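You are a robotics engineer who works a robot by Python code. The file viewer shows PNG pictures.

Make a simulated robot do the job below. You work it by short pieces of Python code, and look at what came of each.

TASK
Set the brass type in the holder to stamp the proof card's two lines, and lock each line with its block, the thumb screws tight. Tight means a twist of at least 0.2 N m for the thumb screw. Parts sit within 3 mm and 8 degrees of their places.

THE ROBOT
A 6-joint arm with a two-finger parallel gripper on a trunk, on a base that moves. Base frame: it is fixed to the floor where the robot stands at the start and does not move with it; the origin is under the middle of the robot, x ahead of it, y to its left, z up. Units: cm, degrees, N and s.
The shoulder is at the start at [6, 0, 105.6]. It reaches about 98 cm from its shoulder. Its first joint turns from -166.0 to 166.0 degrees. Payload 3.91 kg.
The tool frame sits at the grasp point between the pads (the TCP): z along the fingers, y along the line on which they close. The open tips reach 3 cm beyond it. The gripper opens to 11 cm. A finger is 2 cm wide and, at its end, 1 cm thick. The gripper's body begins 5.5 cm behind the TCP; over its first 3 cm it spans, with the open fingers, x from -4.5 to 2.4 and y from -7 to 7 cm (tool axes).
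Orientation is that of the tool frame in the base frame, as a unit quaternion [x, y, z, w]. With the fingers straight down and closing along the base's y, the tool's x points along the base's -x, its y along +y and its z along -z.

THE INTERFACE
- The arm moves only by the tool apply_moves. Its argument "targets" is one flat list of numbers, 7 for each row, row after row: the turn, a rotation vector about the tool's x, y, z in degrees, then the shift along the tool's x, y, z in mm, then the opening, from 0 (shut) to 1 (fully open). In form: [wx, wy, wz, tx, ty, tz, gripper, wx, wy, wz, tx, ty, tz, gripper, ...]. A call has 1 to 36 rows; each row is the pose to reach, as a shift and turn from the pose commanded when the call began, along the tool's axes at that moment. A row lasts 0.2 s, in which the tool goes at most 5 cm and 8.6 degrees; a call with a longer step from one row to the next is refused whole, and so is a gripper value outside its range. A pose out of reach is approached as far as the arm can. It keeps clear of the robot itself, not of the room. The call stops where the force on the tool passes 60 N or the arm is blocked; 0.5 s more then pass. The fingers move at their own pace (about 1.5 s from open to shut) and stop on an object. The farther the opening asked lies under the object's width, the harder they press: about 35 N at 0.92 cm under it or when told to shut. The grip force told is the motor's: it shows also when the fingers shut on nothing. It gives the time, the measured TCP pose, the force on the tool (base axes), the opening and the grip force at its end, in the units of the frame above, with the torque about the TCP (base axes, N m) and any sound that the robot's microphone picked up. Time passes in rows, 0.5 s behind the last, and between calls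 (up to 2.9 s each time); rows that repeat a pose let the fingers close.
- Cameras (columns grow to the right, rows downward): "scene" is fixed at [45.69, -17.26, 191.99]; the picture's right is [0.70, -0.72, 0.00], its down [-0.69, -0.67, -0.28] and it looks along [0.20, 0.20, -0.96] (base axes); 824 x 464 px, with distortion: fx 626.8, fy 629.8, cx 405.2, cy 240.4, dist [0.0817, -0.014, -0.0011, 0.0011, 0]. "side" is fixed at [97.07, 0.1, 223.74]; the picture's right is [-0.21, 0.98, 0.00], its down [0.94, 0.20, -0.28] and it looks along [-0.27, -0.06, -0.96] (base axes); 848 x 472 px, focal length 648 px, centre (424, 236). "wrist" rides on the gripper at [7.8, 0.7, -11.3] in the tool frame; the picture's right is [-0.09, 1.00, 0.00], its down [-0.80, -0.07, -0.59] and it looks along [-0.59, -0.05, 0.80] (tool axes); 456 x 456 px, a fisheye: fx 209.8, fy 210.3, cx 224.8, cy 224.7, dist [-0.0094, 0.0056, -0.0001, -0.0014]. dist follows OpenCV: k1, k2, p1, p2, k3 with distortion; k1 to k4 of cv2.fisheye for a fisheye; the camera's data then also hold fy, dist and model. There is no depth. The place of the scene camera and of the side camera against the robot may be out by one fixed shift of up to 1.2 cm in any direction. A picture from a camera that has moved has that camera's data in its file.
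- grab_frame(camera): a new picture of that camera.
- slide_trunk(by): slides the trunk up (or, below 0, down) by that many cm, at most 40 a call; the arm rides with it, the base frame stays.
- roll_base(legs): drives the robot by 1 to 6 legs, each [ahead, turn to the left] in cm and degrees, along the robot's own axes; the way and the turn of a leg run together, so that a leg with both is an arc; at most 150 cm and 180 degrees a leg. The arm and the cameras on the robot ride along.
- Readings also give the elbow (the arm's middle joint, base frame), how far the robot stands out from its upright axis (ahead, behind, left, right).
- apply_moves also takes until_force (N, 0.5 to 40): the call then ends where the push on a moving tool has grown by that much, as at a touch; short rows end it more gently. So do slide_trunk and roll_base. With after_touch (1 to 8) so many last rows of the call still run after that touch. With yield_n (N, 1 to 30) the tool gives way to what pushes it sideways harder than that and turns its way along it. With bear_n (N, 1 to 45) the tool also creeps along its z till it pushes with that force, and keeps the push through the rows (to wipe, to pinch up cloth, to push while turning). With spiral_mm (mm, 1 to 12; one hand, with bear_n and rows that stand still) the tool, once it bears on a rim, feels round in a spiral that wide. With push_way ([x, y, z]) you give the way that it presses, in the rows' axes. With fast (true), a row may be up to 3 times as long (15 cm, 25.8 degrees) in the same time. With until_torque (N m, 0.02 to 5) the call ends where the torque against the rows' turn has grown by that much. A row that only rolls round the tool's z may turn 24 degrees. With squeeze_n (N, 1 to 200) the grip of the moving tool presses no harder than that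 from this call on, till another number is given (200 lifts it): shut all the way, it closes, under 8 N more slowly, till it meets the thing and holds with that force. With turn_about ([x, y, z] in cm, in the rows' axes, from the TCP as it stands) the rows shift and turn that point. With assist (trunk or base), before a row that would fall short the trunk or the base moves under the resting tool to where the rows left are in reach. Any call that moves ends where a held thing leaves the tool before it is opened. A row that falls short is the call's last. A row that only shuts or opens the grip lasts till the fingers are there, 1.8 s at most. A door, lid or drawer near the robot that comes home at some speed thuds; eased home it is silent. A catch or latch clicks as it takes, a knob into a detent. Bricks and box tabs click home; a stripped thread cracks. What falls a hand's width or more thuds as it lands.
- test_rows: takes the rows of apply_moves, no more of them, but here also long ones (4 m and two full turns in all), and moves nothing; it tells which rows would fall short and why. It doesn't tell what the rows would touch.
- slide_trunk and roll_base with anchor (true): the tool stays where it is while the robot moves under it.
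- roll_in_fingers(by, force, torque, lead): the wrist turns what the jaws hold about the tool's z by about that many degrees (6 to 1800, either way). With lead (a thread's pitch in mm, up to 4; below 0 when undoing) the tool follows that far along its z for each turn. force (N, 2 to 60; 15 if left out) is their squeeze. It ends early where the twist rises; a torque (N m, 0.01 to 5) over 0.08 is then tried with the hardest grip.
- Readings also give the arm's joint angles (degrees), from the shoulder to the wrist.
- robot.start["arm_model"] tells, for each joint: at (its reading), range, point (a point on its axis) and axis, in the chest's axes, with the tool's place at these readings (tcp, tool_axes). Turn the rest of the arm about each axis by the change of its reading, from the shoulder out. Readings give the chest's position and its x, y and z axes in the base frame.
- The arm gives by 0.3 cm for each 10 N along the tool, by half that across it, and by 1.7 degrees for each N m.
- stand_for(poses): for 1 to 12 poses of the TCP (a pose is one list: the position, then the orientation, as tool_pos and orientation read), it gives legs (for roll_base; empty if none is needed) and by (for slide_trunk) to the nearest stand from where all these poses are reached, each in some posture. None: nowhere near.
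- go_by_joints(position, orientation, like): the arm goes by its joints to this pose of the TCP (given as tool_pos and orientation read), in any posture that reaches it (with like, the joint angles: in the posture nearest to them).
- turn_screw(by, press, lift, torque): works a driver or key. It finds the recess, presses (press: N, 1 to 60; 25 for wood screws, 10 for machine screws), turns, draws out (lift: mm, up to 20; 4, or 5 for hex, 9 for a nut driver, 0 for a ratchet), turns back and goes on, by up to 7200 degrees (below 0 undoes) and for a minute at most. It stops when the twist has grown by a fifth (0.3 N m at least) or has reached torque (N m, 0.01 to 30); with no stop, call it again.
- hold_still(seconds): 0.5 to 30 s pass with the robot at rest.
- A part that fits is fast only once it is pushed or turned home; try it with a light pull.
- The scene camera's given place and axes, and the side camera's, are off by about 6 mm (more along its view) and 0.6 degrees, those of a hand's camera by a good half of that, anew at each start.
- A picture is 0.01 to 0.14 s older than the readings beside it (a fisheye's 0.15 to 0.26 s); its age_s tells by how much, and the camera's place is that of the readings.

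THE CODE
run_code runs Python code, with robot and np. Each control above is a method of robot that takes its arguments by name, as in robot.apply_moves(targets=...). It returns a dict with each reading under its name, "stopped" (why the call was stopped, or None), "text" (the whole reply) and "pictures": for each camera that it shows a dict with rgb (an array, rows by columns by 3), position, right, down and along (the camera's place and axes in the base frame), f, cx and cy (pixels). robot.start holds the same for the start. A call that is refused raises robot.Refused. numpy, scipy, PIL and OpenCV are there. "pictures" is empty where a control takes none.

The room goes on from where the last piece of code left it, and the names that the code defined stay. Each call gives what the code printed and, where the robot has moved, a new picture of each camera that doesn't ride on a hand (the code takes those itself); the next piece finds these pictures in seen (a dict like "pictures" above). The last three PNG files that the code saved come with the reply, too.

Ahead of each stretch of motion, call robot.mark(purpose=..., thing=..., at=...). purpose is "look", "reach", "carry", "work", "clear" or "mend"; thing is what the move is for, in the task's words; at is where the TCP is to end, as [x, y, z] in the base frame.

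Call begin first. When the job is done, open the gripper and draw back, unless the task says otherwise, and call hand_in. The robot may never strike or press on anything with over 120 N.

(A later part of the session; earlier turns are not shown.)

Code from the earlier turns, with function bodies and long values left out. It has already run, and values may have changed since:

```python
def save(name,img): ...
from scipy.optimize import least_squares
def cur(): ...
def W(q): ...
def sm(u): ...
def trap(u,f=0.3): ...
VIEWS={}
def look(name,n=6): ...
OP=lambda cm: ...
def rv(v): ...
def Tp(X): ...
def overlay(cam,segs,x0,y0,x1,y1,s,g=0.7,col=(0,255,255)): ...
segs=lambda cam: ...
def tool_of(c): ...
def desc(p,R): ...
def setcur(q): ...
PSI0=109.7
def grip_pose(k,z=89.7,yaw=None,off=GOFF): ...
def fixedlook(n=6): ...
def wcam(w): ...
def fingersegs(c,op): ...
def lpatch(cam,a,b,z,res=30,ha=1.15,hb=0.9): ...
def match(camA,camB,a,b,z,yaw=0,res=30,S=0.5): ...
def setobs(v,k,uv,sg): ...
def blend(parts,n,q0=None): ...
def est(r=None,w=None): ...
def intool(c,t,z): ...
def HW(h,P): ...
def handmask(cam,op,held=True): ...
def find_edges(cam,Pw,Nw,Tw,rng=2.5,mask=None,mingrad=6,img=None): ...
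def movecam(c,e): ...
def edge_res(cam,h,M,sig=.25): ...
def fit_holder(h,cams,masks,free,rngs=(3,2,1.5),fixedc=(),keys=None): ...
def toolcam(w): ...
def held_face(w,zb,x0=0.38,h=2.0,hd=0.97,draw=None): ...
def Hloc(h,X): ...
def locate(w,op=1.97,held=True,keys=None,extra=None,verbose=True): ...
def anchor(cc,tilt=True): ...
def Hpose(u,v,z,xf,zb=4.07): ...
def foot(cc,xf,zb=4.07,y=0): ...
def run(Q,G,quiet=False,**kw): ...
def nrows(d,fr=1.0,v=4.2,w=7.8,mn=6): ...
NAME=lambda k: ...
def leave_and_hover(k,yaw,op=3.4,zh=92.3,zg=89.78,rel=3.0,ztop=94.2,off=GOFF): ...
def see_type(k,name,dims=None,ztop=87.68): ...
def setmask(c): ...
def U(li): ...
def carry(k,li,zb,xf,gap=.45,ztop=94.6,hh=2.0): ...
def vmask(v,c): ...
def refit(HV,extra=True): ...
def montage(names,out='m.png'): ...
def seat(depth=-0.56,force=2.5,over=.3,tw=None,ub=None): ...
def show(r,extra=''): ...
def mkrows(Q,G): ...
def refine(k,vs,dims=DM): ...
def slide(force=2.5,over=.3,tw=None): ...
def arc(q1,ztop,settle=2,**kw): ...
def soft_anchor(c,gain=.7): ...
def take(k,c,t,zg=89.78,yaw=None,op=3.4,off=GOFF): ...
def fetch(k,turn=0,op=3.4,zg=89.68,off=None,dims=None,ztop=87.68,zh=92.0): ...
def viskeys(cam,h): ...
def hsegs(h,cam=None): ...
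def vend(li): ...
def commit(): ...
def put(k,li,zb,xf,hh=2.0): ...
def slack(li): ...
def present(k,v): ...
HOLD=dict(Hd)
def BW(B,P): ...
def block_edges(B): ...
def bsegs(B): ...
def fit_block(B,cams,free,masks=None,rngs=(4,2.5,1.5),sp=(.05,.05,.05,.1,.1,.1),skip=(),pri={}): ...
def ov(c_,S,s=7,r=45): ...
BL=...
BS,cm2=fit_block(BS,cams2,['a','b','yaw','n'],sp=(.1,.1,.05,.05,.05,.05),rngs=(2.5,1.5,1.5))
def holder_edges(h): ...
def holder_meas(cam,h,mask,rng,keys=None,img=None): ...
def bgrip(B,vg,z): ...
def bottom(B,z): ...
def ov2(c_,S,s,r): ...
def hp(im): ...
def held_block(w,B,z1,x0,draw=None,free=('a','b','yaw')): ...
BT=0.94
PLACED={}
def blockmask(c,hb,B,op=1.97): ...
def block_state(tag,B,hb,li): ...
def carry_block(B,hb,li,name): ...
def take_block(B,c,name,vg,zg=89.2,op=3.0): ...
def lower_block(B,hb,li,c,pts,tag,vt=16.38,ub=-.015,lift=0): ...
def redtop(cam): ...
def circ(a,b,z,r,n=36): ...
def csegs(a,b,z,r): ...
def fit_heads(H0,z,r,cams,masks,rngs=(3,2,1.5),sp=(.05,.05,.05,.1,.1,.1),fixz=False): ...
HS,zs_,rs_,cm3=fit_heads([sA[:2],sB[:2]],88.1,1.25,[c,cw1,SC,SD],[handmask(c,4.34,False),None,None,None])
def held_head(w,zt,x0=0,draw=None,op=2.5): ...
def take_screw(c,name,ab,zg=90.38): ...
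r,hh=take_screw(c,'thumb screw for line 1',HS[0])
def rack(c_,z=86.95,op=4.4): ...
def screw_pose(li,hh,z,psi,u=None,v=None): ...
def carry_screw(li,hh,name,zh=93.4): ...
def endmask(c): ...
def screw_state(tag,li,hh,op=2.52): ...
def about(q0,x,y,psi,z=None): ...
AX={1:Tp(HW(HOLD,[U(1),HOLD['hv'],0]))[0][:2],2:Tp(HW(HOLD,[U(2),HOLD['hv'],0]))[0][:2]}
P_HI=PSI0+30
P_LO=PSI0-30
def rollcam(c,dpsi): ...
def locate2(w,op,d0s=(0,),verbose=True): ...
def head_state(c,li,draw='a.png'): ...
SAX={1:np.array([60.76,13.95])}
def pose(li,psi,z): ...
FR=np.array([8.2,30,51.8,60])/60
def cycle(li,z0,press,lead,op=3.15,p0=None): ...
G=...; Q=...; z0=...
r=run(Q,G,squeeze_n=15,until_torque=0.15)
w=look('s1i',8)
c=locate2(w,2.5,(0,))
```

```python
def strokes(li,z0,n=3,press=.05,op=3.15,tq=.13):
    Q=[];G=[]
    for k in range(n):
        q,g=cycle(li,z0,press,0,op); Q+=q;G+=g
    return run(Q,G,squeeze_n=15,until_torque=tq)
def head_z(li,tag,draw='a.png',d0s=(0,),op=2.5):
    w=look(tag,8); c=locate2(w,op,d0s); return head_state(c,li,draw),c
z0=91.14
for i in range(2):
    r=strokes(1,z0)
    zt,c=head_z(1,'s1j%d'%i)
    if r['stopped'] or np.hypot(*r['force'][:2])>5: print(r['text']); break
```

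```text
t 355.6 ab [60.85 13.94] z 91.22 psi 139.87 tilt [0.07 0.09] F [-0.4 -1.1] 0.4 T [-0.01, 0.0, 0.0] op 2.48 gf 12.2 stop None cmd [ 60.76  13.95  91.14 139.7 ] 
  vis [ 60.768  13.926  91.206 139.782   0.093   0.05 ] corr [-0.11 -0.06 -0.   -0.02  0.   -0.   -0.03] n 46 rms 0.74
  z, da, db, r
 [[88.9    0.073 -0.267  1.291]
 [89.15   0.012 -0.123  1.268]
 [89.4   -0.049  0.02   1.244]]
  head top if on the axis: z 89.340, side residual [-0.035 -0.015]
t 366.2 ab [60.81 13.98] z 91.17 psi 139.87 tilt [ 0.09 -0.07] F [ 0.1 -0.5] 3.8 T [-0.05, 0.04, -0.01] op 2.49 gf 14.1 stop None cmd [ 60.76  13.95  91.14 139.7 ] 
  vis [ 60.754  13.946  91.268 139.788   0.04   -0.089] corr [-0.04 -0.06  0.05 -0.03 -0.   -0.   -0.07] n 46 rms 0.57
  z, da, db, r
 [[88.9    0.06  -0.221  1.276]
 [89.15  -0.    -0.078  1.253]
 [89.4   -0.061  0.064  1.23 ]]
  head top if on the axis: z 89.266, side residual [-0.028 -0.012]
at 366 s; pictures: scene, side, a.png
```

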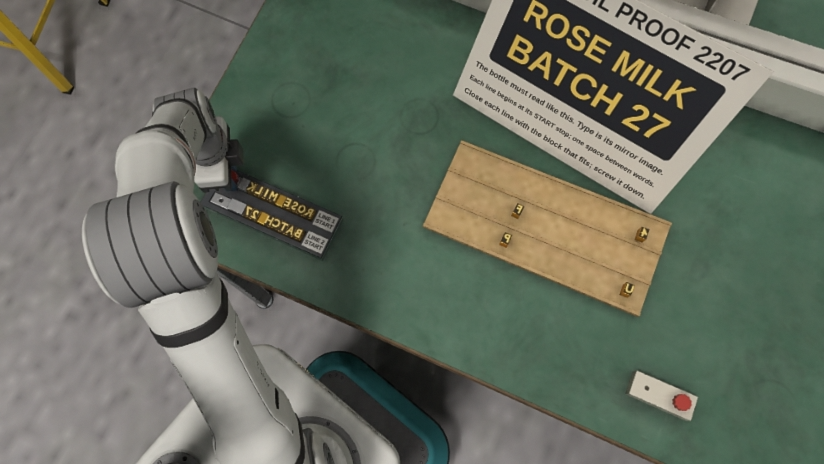

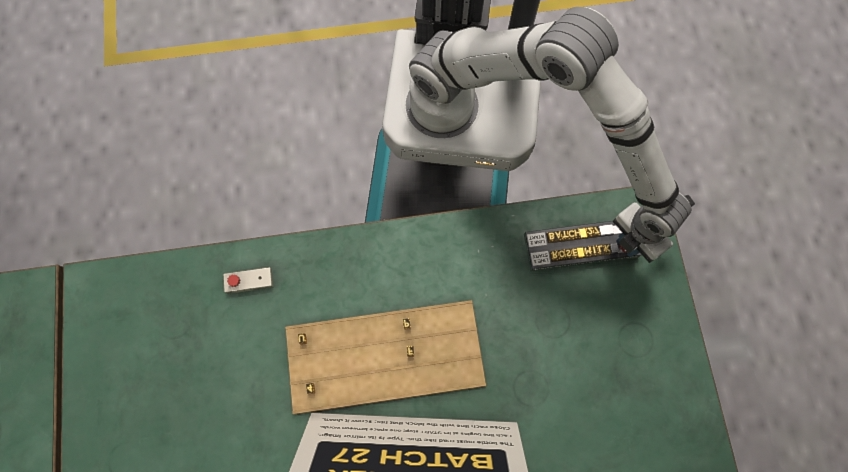

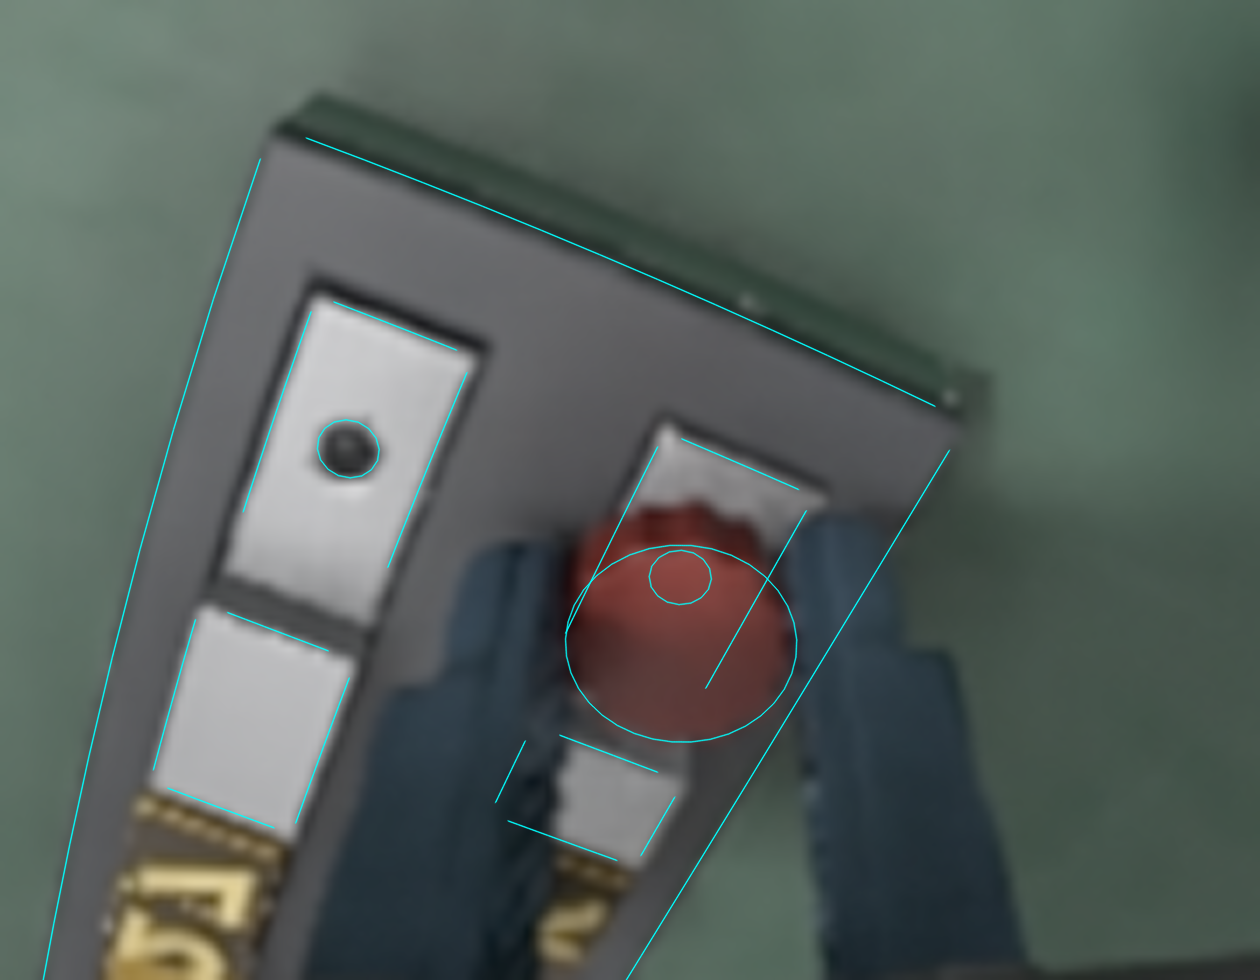

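```python
def strokes(li,z0,n=4,op=3.15,tq=.13,gc=OP(2.17),sq=200):
    Q=[];G=[]
    for k in range(n):
        Q+=[pose(li,p,z0) for p in(P_HI-21,P_HI-43,P_LO,P_LO,P_LO+21,P_LO+43,P_HI,P_HI)]; G+=[gc]*3+[OP(op)]*4+[gc]
    return run(Q,G,squeeze_n=sq,until_torque=tq)
for i in range(2):
    r=strokes(1,z0)
    zt,c=head_z(1,'s1k%d'%i)
    if r['stopped'] or np.hypot(*r['force'][:2])>5: print(r['text']); break
```

```text
t 375.9 ab [60.77 14.01] z 91.07 psi 139.87 tilt [ 0.25 -0.06] F [0.7 1.3] 0.7 T [0.04, -0.02, 0.0] op 2.49 gf 10.6 stop None cmd [ 60.76  13.95  91.14 139.7 ] 
  vis [ 60.744  13.935  91.133 139.766   0.177  -0.033] corr [-0.03 -0.1   0.03 -0.02 -0.02 -0.   -0.03] n 46 rms 0.65
  z, da, db, r
 [[88.9    0.055 -0.173  1.279]
 [89.15  -0.007 -0.03   1.256]
 [89.4   -0.068  0.113  1.233]]
  head top if on the axis: z 89.190, side residual [-0.016 -0.007]
t 386.0 ab [60.84 14.01] z 91.17 psi 139.61 tilt [ 0.25 -0.06] F [0.5 0.8] -0.8 T [0.01, -0.01, 0.04] op 2.49 gf 10.4 stop None cmd [ 60.76  13.95  91.14 139.7 ] 
  vis [ 60.75   13.947  91.203 139.569   0.236  -0.084] corr [ 0.03 -0.02  0.   -0.02 -0.02 -0.   -0.03] n 46 rms 0.72
  z, da, db, r
 [[88.9    0.032 -0.152  1.275]
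 [89.15  -0.029 -0.009  1.252]
 [89.4   -0.089  0.133  1.229]]
  head top if on the axis: z 89.145, side residual [-0.027 -0.012]
at 386 s; pictures: scene, side, a.png
```

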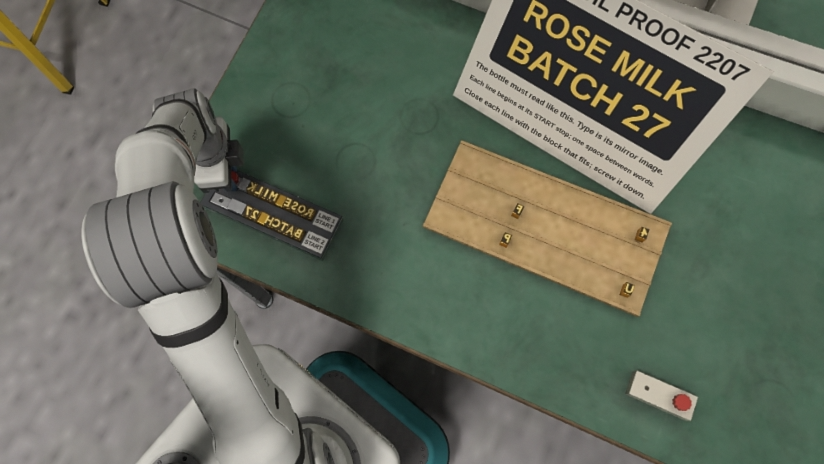

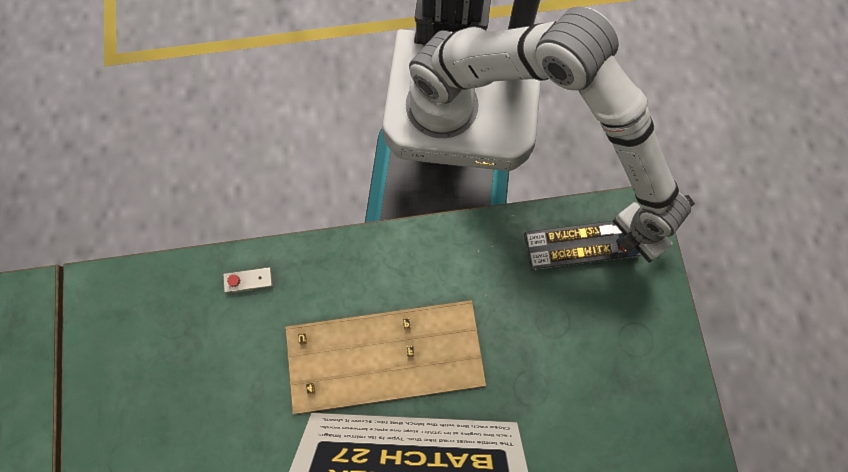

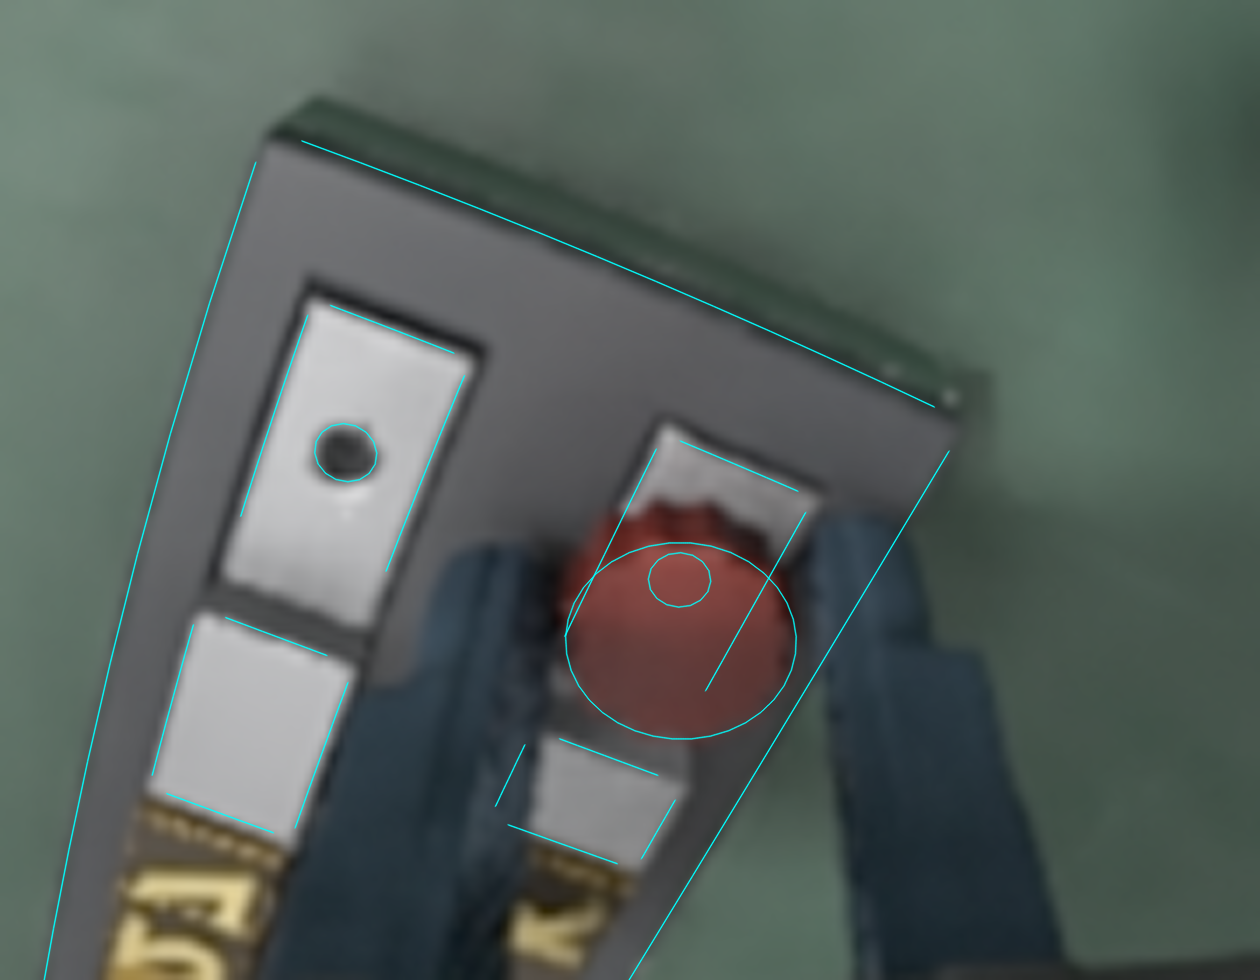

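```python
for i in range(3):
    r=strokes(1,z0)
    zt,c=head_z(1,'s1l%d'%i,op=3.0,d0s=(0,) if not r['stopped'] else (0,3,6))
    if r['stopped'] or np.hypot(*r['force'][:2])>5: print(r['text']); break
```

```text
t 395.9 ab [60.83 14.04] z 91.09 psi 139.65 tilt [ 0.25 -0.06] F [ 0.1 -0.5] -0.3 T [-0.03, 0.05, 0.02] op 2.49 gf 11.3 stop None cmd [ 60.76  13.95  91.14 139.7 ] 
  vis [ 60.785  13.953  91.141 139.667   0.225  -0.098] corr [ 0.03 -0.08  0.01 -0.02 -0.02 -0.   -0.  ] n 45 rms 0.62
  z, da, db, r
 [[88.9    0.039 -0.114  1.274]
 [89.15  -0.021  0.028  1.251]
 [89.4   -0.082  0.171  1.228]]
  head top if on the axis: z 89.095, side residual [-0.008 -0.003]
t 401.6 ab [60.83 14.04] z 91.08 psi 127.79 tilt [-0.08  0.08] F [-1.6 -0.5] 1.1 T [0.08, -0.07, -0.06] op 2.46 gf 11.1 stop stopped in row 18: the torque grew by the amount asked; the commanded  cmd [ 60.83  14.04  91.08 127.79] 
  vis [ 60.762  13.911  91.038 124.866   0.005   0.062] corr [-0.03 -0.12 -0.01  0.   -0.03 -0.   -2.93] n 40 rms 0.54
  z, da, db, r
 [[88.9   -0.002 -0.125  1.253]
 [89.15  -0.024  0.027  1.231]
 [89.4   -0.046  0.18   1.208]]
  head top if on the axis: z 89.101, side residual [-0.02  -0.003]
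time: 401.6
tool_pos: [52.54, 33.72, 91.08]
orientation: [0.44, 0.898, 0.0, -0.001]
force: [-1.3, -1.0, 1.1]
ft_torque: [0.08, -0.07, -0.06]
opening: 2.46
grip_force: 11.1
joint angles: [-56.9, 32.4, 0.0, 107.4, 0.1, 40.2, 114.4]
elbow: [39.79, 9.88, 137.23]
joints allow a turn about the tool's z of: [50.0, -280.0]
trunk travel left (down, up): [-48.1, 12.9]
robot x, y, heading: [22.71, -12.21, 5.4]
stands out: [40.1, 26.0, 52.6, 26.3]
chest position: [22.6, -12.38, 105.63]
chest axes: [[0.9956, 0.0937, -0.0001], [-0.0937, 0.9956, -0.0001], [0.0, 0.0001, 1.0]]
stopped in row 18: the torque grew by the amount asked; the commanded pose is now the measured one
at 402 s; pictures: scene, side, a.png
```

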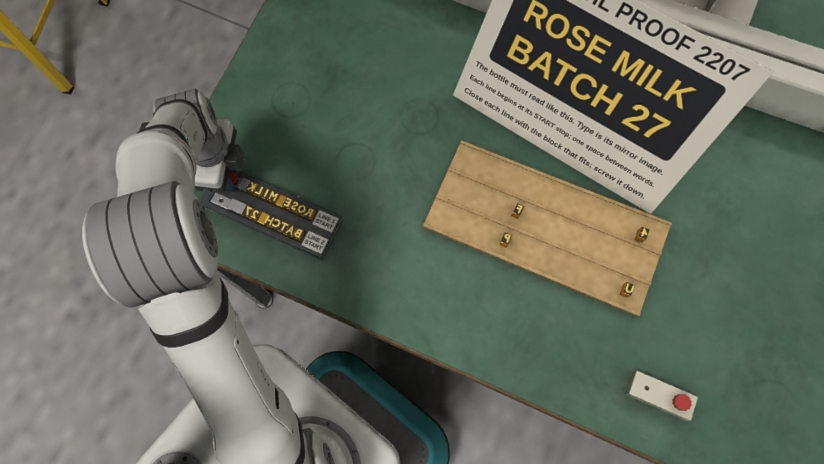

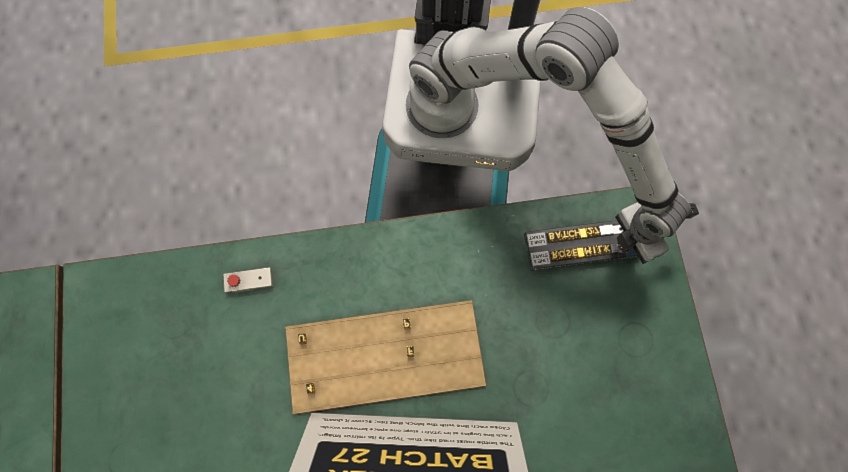

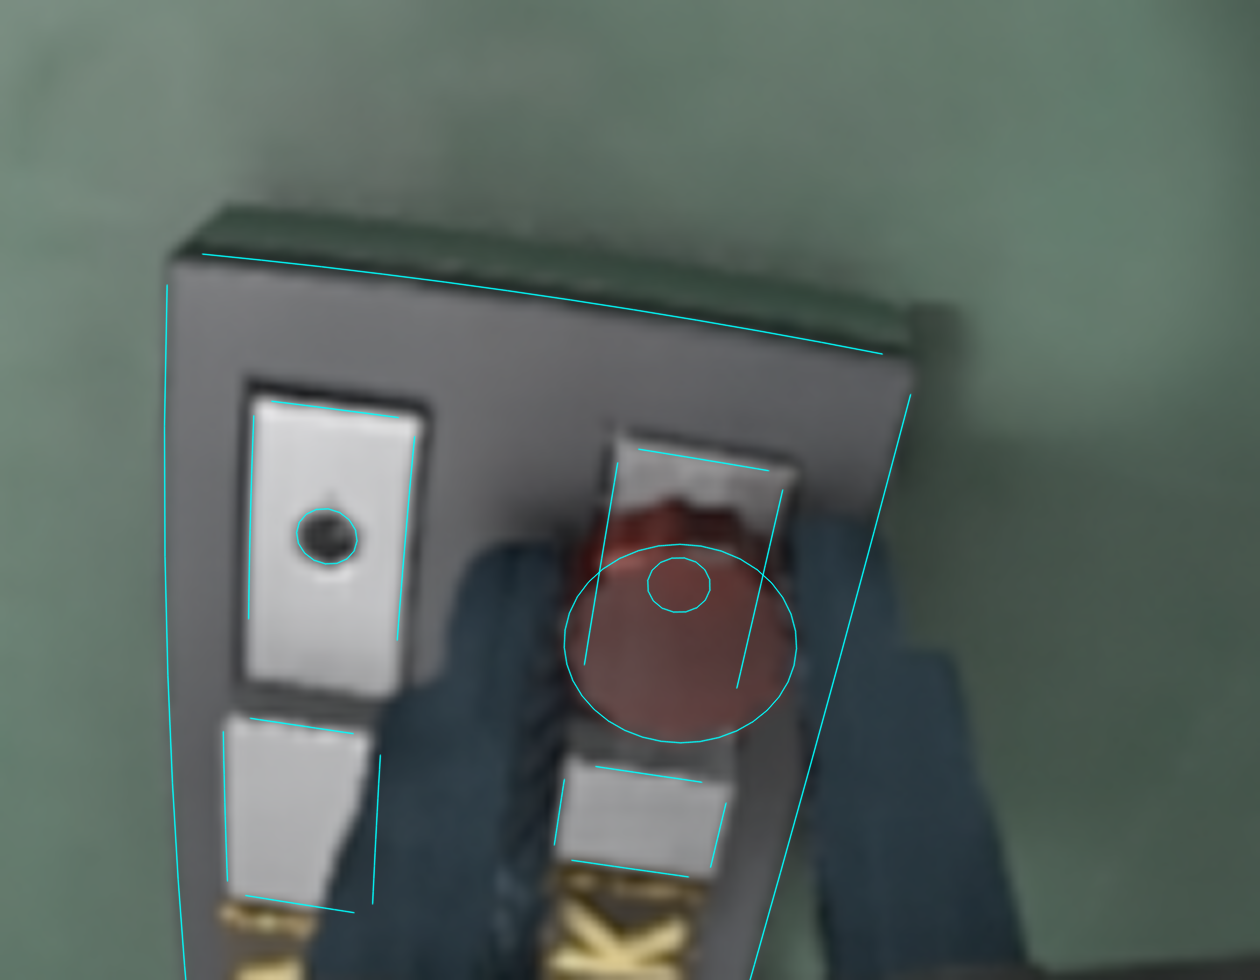

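```python
def tighten(deg,step,tq,g=OP(1.7),pre=True,tail=3):
    q0=cur(); n=int(round(deg/step))
    Q=([q0] if pre else [])+[q0-[0,0,0,step*(i+1)] for i in range(n)]; Q+=[Q[-1]]*tail
    r=run(Q,g,until_torque=tq); print('  Tz',r['ft_torque'],r['stopped'],r.get('sound')); return r
r=tighten(6,1.0,0.34,tail=0)
print(r['text'])
```

```text
t 403.6 ab [60.83 14.04] z 91.08 psi 122.51 tilt [0. 0.] F [-0.4 -0.9] -0.9 T [-0.01, -0.01, 0.06] op 2.46 gf 26.3 stop None cmd [ 60.83  14.04  91.08 121.79] 
  Tz [-0.01, -0.01, 0.06] None None
time: 403.6
tool_pos: [52.54, 33.72, 91.08]
orientation: [0.481, 0.877, 0.0, 0.0]
force: [-0.1, -1.0, -0.9]
ft_torque: [-0.01, -0.01, 0.06]
opening: 2.46
grip_force: 26.3
joint angles: [-56.9, 32.3, 0.0, 107.4, 0.0, 40.2, 119.9]
elbow: [40.11, 9.87, 137.25]
joints allow a turn about the tool's z of: [50.0, -290.0]
trunk travel left (down, up): [-48.1, 12.9]
robot x, y, heading: [22.71, -12.21, 5.4]
stands out: [40.1, 26.0, 52.9, 26.3]
chest position: [22.61, -12.37, 105.62]
chest axes: [[0.9956, 0.0937, -0.0001], [-0.0937, 0.9956, -0.0002], [0.0001, 0.0002, 1.0]]
at 404 s; pictures: scene, side
```

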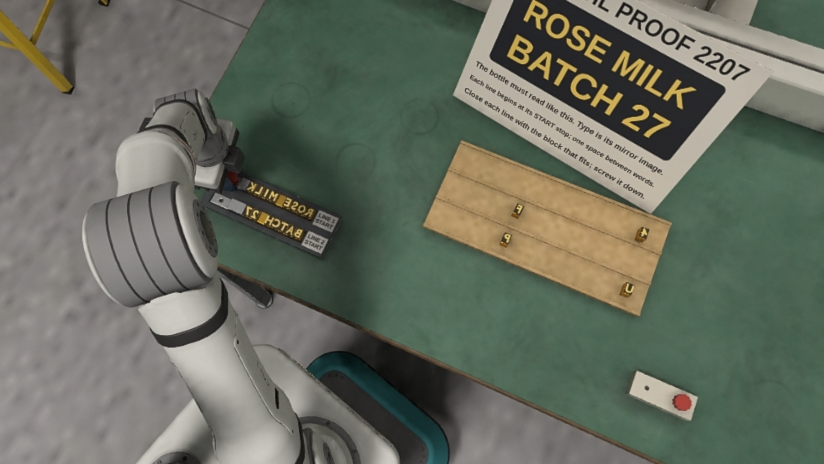

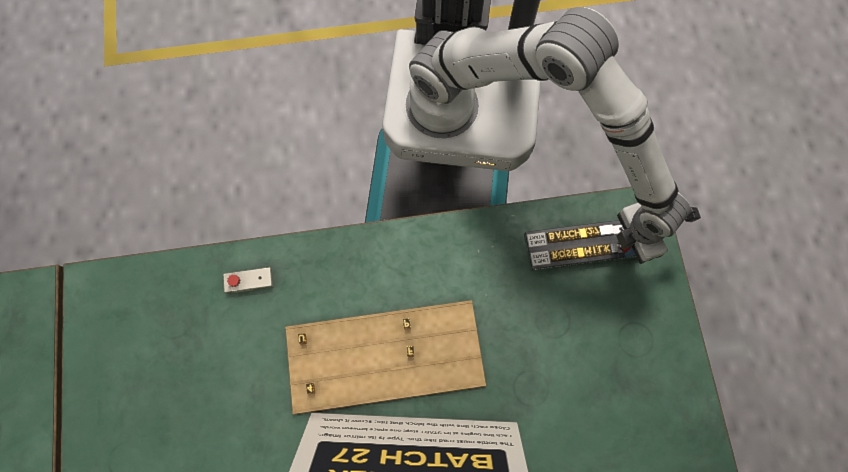

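```python
r=tighten(42,3.0,0.26,pre=False,tail=0)
print(r['text'])
zt,c=head_z(1,'s1m',d0s=(0,2))
```

```text
t 407.6 ab [60.84 14.05] z 91.07 psi 80.51 tilt [-0.07 -0.15] F [ 0.8 -0.7] 0.9 T [-0.03, 0.05, 0.23] op 2.45 gf 26.5 stop None cmd [60.83 14.04 91.08 79.79] 
  Tz [-0.03, 0.05, 0.23] None None
time: 407.6
tool_pos: [52.54, 33.74, 91.07]
orientation: [0.763, 0.646, -0.001, 0.001]
force: [1.0, -0.4, 0.9]
ft_torque: [-0.03, 0.05, 0.23]
opening: 2.45
grip_force: 26.5
joint angles: [-57.0, 32.4, 0.0, 107.3, -0.2, 40.3, 161.9]
elbow: [40.11, 9.87, 137.25]
joints allow a turn about the tool's z of: [10.0, -330.0]
trunk travel left (down, up): [-48.1, 12.9]
robot x, y, heading: [22.71, -12.21, 5.4]
stands out: [40.1, 26.0, 53.1, 26.3]
chest position: [22.6, -12.38, 105.63]
chest axes: [[0.9956, 0.0937, 0.0], [-0.0937, 0.9956, 0.0], [0.0, 0.0, 1.0]]
  vis [60.817 13.965 91.051 82.705 -0.01  -0.141] corr [ 0.03 -0.09  0.   -0.01  0.    0.    2.19] n 27 rms 0.91
  z, da, db, r
 [[88.9    0.    -0.086  1.216]
 [89.15   0.087  0.043  1.193]
 [89.4    0.174  0.171  1.171]]
  head top if on the axis: z 89.015, side residual [ 0.04  -0.027]
at 408 s; pictures: scene, side, a.png
```

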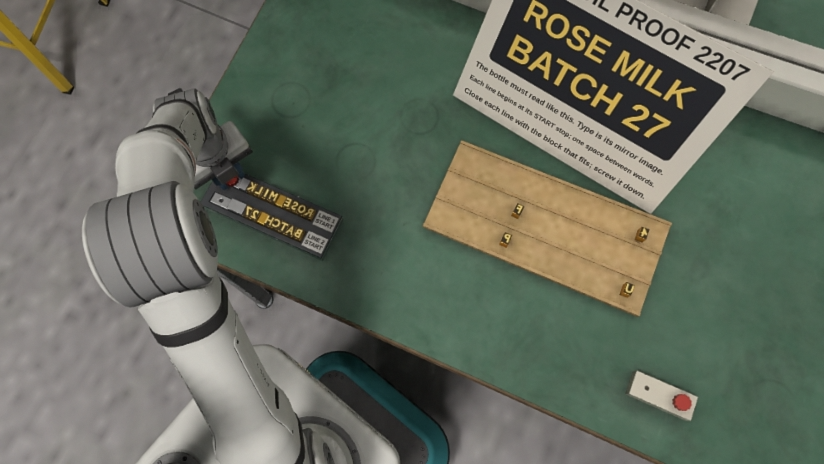

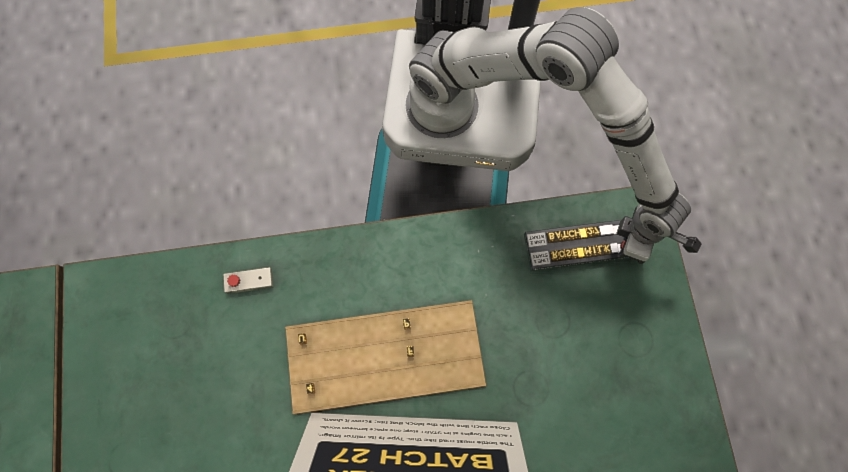

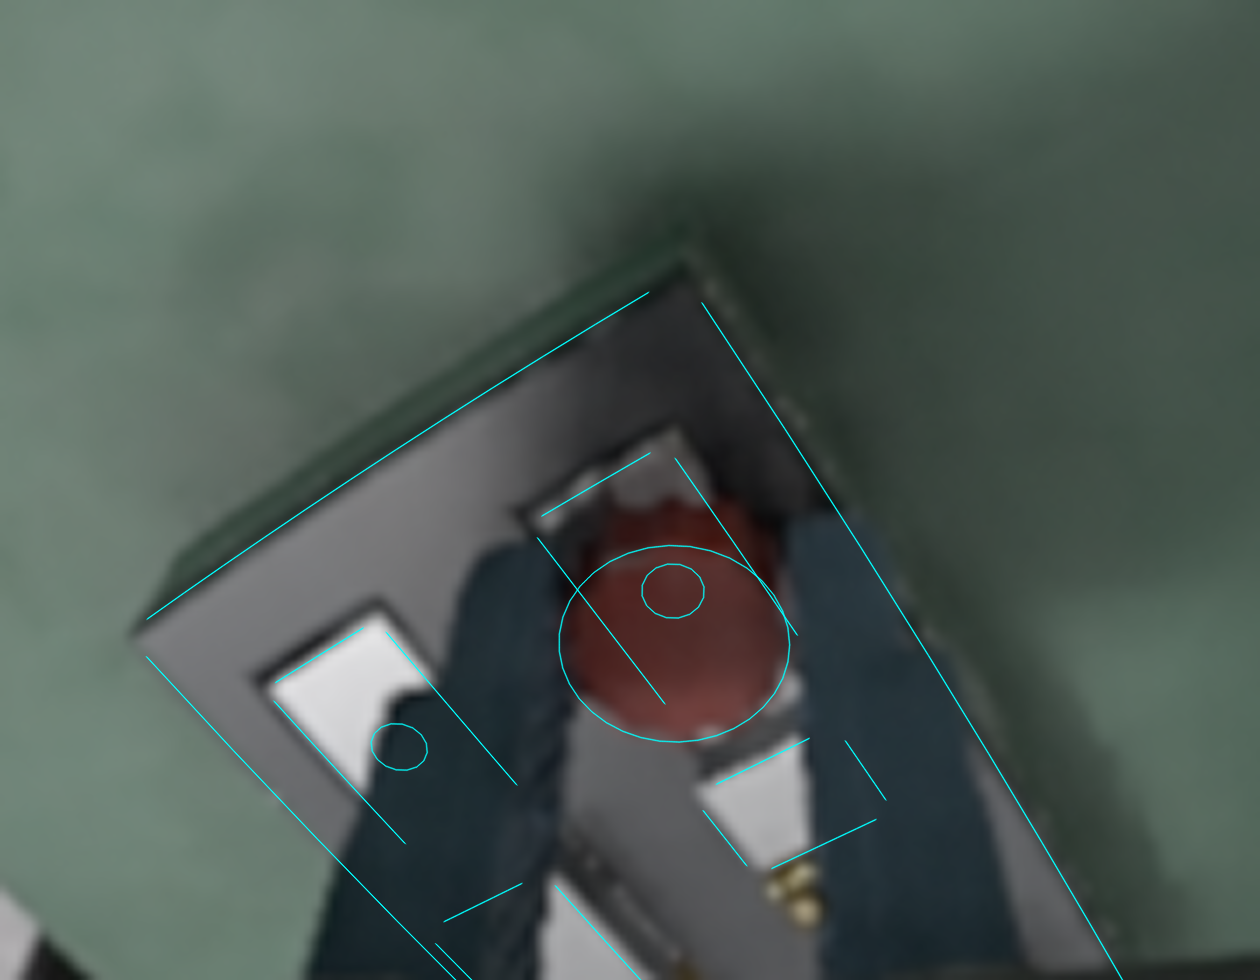

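```python
q0=cur()
Q=[q0]+[np.r_[q0[:3],p] for p in(P_LO+21,P_LO+43,P_HI,P_HI)]
r=run(Q,[OP(3.15)]*4+[OP(1.6)])
r=tighten(45,3.0,0.33,g=OP(1.6),pre=False,tail=0)
print(r['text'])
zt,c=head_z(1,'s1n',d0s=(0,2))
```

```text
t 410.1 ab [60.83 14.06] z 91.08 psi 140.01 tilt [ 0.25 -0.06] F [ 0.4 -0. ] 0.7 T [-0.01, -0.01, 0.15] op 2.43 gf 34.2 stop None cmd [ 60.83  14.04  91.08 139.7 ] 
t 415.5 ab [60.84 14.03] z 91.07 psi 95.59 tilt [0.05 0.16] F [ 0.9 -0.2] 1.5 T [0.01, 0.0, 0.32] op 2.48 gf 35.1 stop None cmd [60.83 14.04 91.08 94.7 ] 
  Tz [0.01, 0.0, 0.32] None None
time: 415.5
tool_pos: [52.55, 33.72, 91.07]
orientation: [0.672, 0.741, 0.001, -0.001]
force: [0.9, 0.1, 1.5]
ft_torque: [0.01, 0.0, 0.32]
opening: 2.48
grip_force: 35.1
joint angles: [-56.9, 32.3, 0.0, 107.5, 0.2, 40.0, 146.5]
elbow: [40.18, 9.93, 137.52]
joints allow a turn about the tool's z of: [20.0, -320.0]
trunk travel left (down, up): [-48.1, 12.9]
robot x, y, heading: [22.71, -12.21, 5.4]
stands out: [39.8, 26.0, 53.4, 26.3]
chest position: [22.6, -12.38, 105.63]
chest axes: [[0.9956, 0.0937, 0.0], [-0.0937, 0.9956, 0.0], [0.0, 0.0001, 1.0]]
  vis [60.661 13.867 90.856 97.225  0.051  0.247] corr [-0.16 -0.21 -0.18 -0.   -0.03  0.    1.62] n 29 rms 0.60
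  z, da, db, r
 [[88.9   -0.082 -0.027  1.239]
 [89.15  -0.031  0.117  1.217]
 [89.4    0.02   0.26   1.194]]
  head top if on the axis: z 88.986, side residual [-0.064  0.023]
at 415 s; pictures: scene, side, a.png
```

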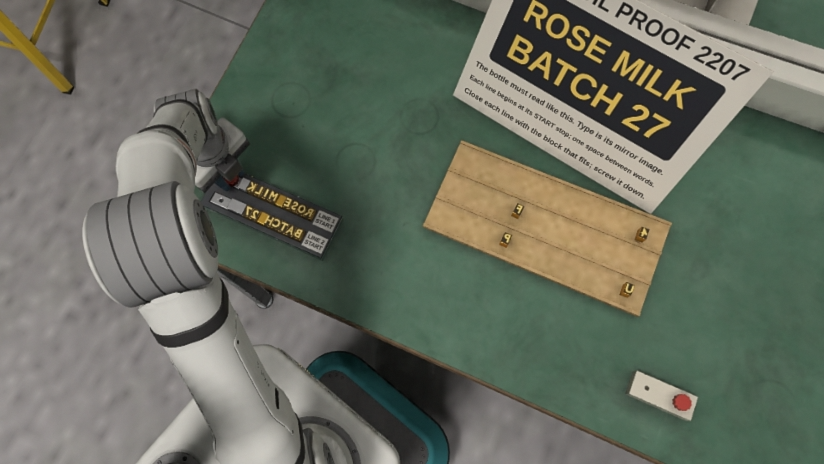

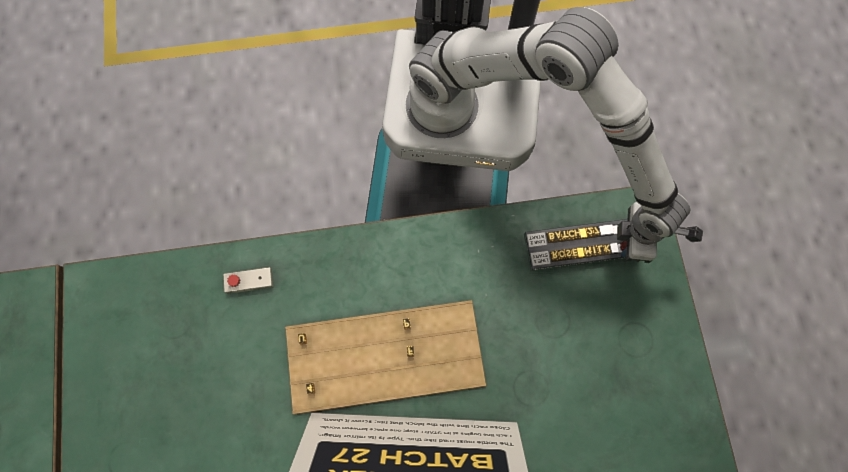

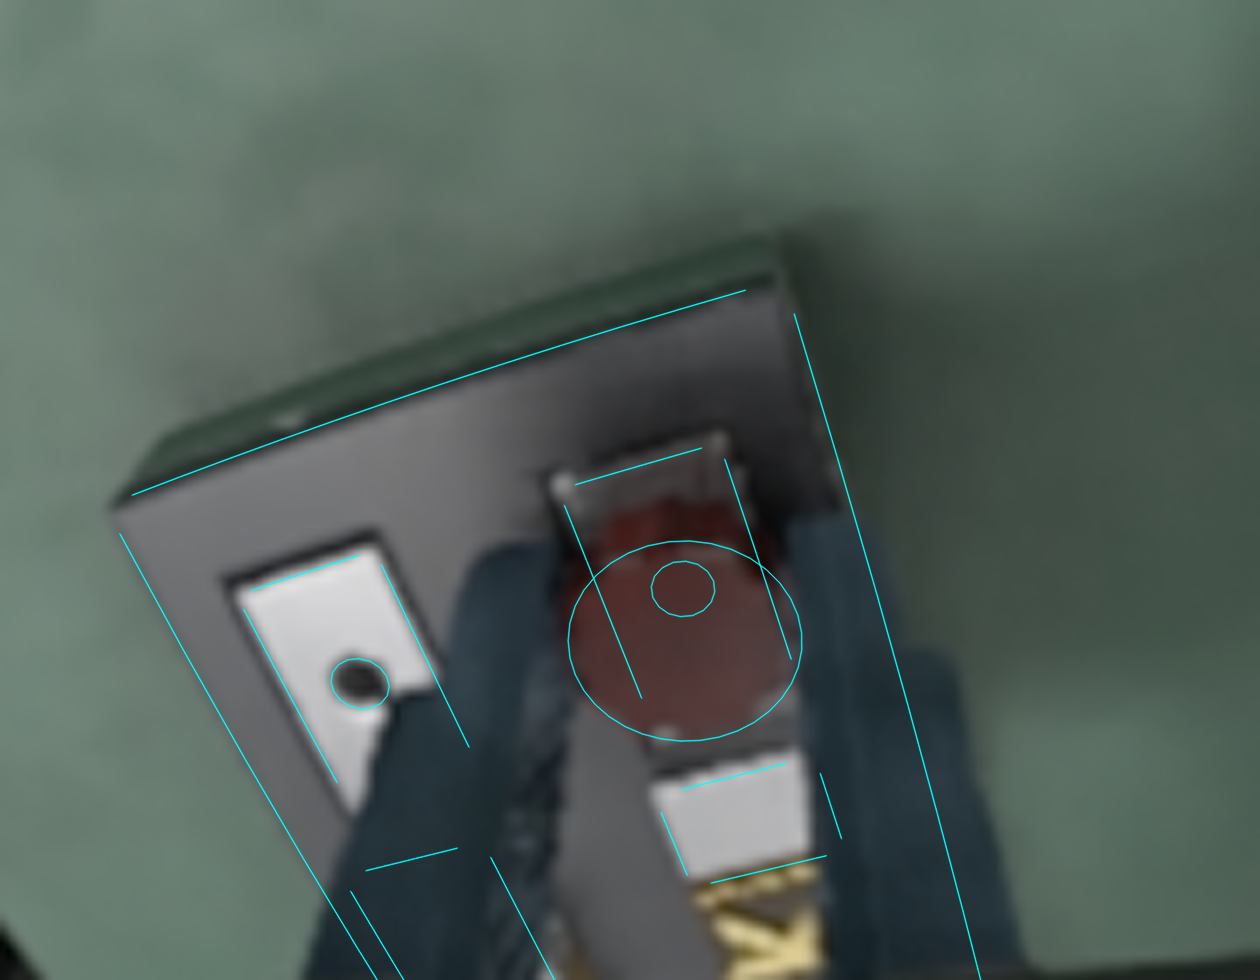

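```python
print(HS, VIEWS['hSA']['cmd'])
q0=cur(); q1=np.array([HS[1][0],HS[1][1],93.0,PSI0]); d=q1-q0; ztop=96.0
robot.mark(purpose='clear',thing='thumb screw for line 1',at=W([*q0[:2],94,q0[3]]).tolist())
nt=int(np.ceil(np.hypot(d[0],d[1])/4.6/.75)); lead=3; n=lead+nt+2; k=np.arange(1,n+1); s=trap((k-lead)/nt,.25)
Q=np.tile(q0,(n,1)); Q[:,[0,1,3]]+=s[:,None]*d[[0,1,3]]; Q[:,0]+=1.5*np.sin(np.pi*s)**2
Q[:,2]+=sm(k/6)*(ztop-q0[2])+sm((k-(n-5))/5)*(q1[2]-ztop); Q[-1]=q1+(Q[-2]-q1)*.25; Q=np.vstack([Q,q1,q1])
print(len(Q)); print(Q[:8].round(2))
G=np.r_[[OP(3.3)]*4,[OP(4.4)]*(len(Q)-4)]
r=run([q0],OP(3.3))
robot.mark(purpose='reach',thing='thumb screw for line 2',at=W([*HS[1],90.38,PSI0]).tolist())
r=run(Q,G)
w=look('hSB',8); cB=wcam(w)
for zz in(88.2,88.35):
    Hh,_,r_,_=fit_heads([HS[1]],zz,1.24,[cB],[handmask(cB,4.34,False)],sp=(.0005,)*6,fixz=True); print(zz,Hh,r_)
save('a.png',overlay(cB,csegs(*Hh[0],88.35,r_),125,115,305,255,7))
```

```text
[[ 57.26213375 -64.84882342]
 [ 57.3282724  -70.29246281]] [ 57.27146022 -64.78433966  93.         109.7       ]
32
[[60.83 14.04 91.44 94.7 ]
 [60.83 14.04 92.36 94.7 ]
 [60.83 14.04 93.54 94.7 ]
 [60.82 13.68 94.72 94.76]
 [60.78 12.6  95.64 94.96]
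 [60.72 10.8  96.   95.28]
 [60.66  8.28 96.   95.72]
 [60.62  5.04 96.   96.3 ]]
t 416.2 ab [60.84 14.04] z 91.05 psi 94.94 tilt [0.05 0.15] F [0.1 0.1] 0.0 T [0.03, 0.0, 0.0] op 3.36 gf 0.0 stop None cmd [60.83 14.04 91.08 94.7 ] {'mean force': [0.31, 0.23, 0.17]}
t 422.7 ab [ 57.66 -70.34] z 92.78 psi 109.79 tilt [0. 0.] F [ 0.8 -0.4] -0.4 T [-0.02, 0.0, 0.0] op 4.45 gf 0.1 stop None cmd [ 57.33 -70.29  93.   109.7 ] 
88.2 [[ 57.28261921 -70.19176805]] 1.2397014802301825
88.35 [[ 57.29554886 -70.11542512]] 1.2282055426719563
at 423 s; pictures: scene, side, a.png
```

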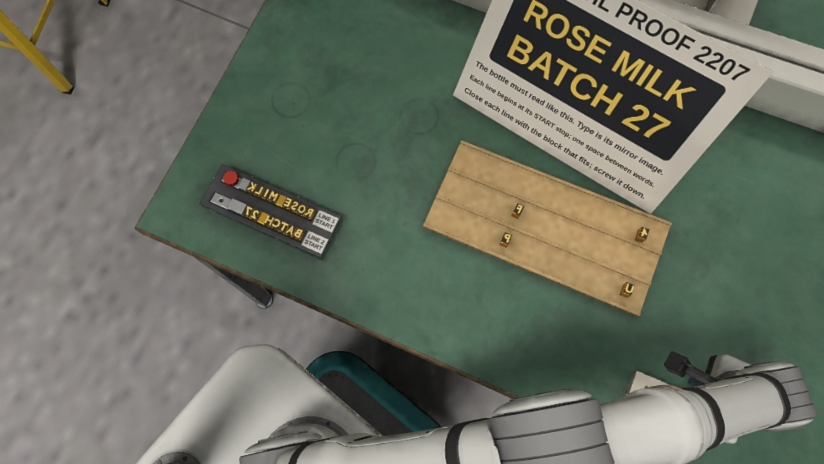

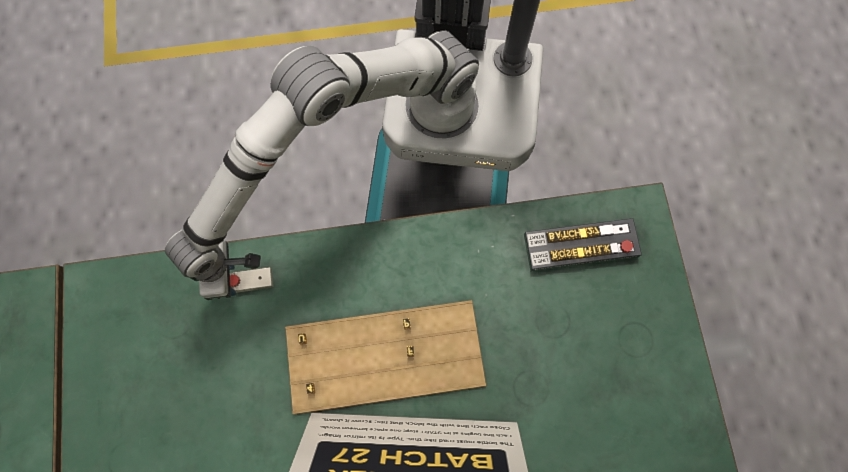

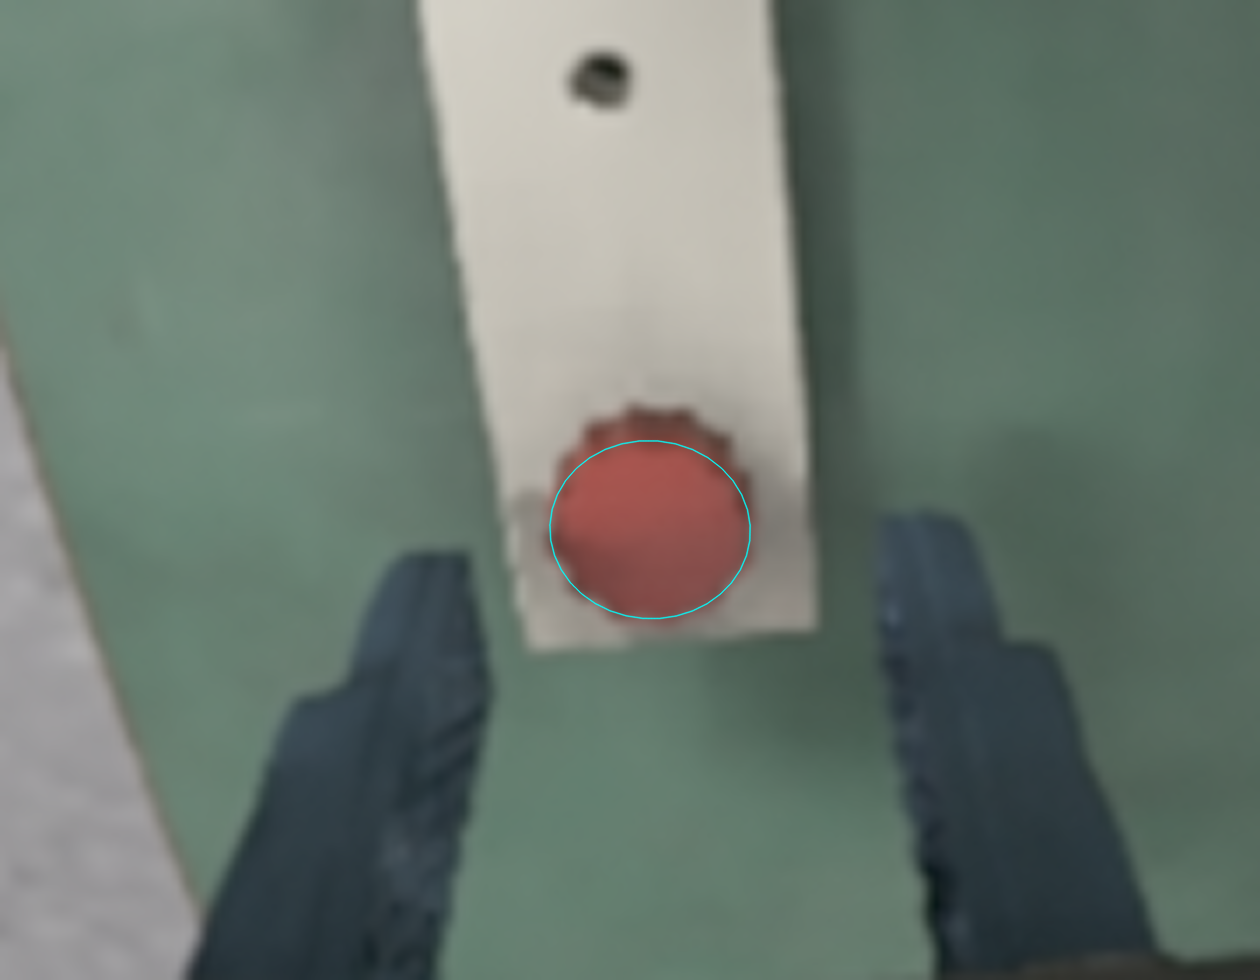

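```python
r,hh2=take_screw(cB,'thumb screw for line 2',HS[1])
print(r['text'])
```

```text
[[ 57.28261921 -70.19176805]] 1.2397014802301825
t 425.3 ab [ 57.51 -70.32] z 90.45 psi 109.79 tilt [-0.23  0.12] F [-3.2 -0.3] 0.4 T [-0.05, 0.07, -0.01] op 2.54 gf 4.9 stop None cmd [ 57.28 -70.19  90.38 109.7 ] {'mean force': [-0.89, -0.5, 0.24]}
{'x': -0.066, 'y': -0.018, 'r': 1.275, 'zt': np.float64(2.256570848566028)}
time: 425.3
tool_pos: [77.85, -46.82, 90.45]
orientation: [0.575, 0.818, -0.001, -0.002]
force: [-2.9, -1.4, 0.4]
mean force: [-0.89, -0.5, 0.24]
ft_torque: [-0.05, 0.07, -0.01]
opening: 2.54
grip_force: 4.9
joint angles: [40.7, 42.8, 0.0, 88.3, -0.2, 49.0, 35.0]
elbow: [53.06, -29.13, 132.29]
joints allow a turn about the tool's z of: [130.0, -200.0]
trunk travel left (down, up): [-48.1, 12.9]
robot x, y, heading: [22.71, -12.21, 5.4]
stands out: [57.7, 26.0, 26.3, 45.2]
chest position: [22.59, -12.4, 105.63]
chest axes: [[0.9956, 0.0938, 0.0002], [-0.0938, 0.9956, 0.0002], [-0.0001, -0.0002, 1.0]]
at 425 s; pictures: scene, side, a.png
```

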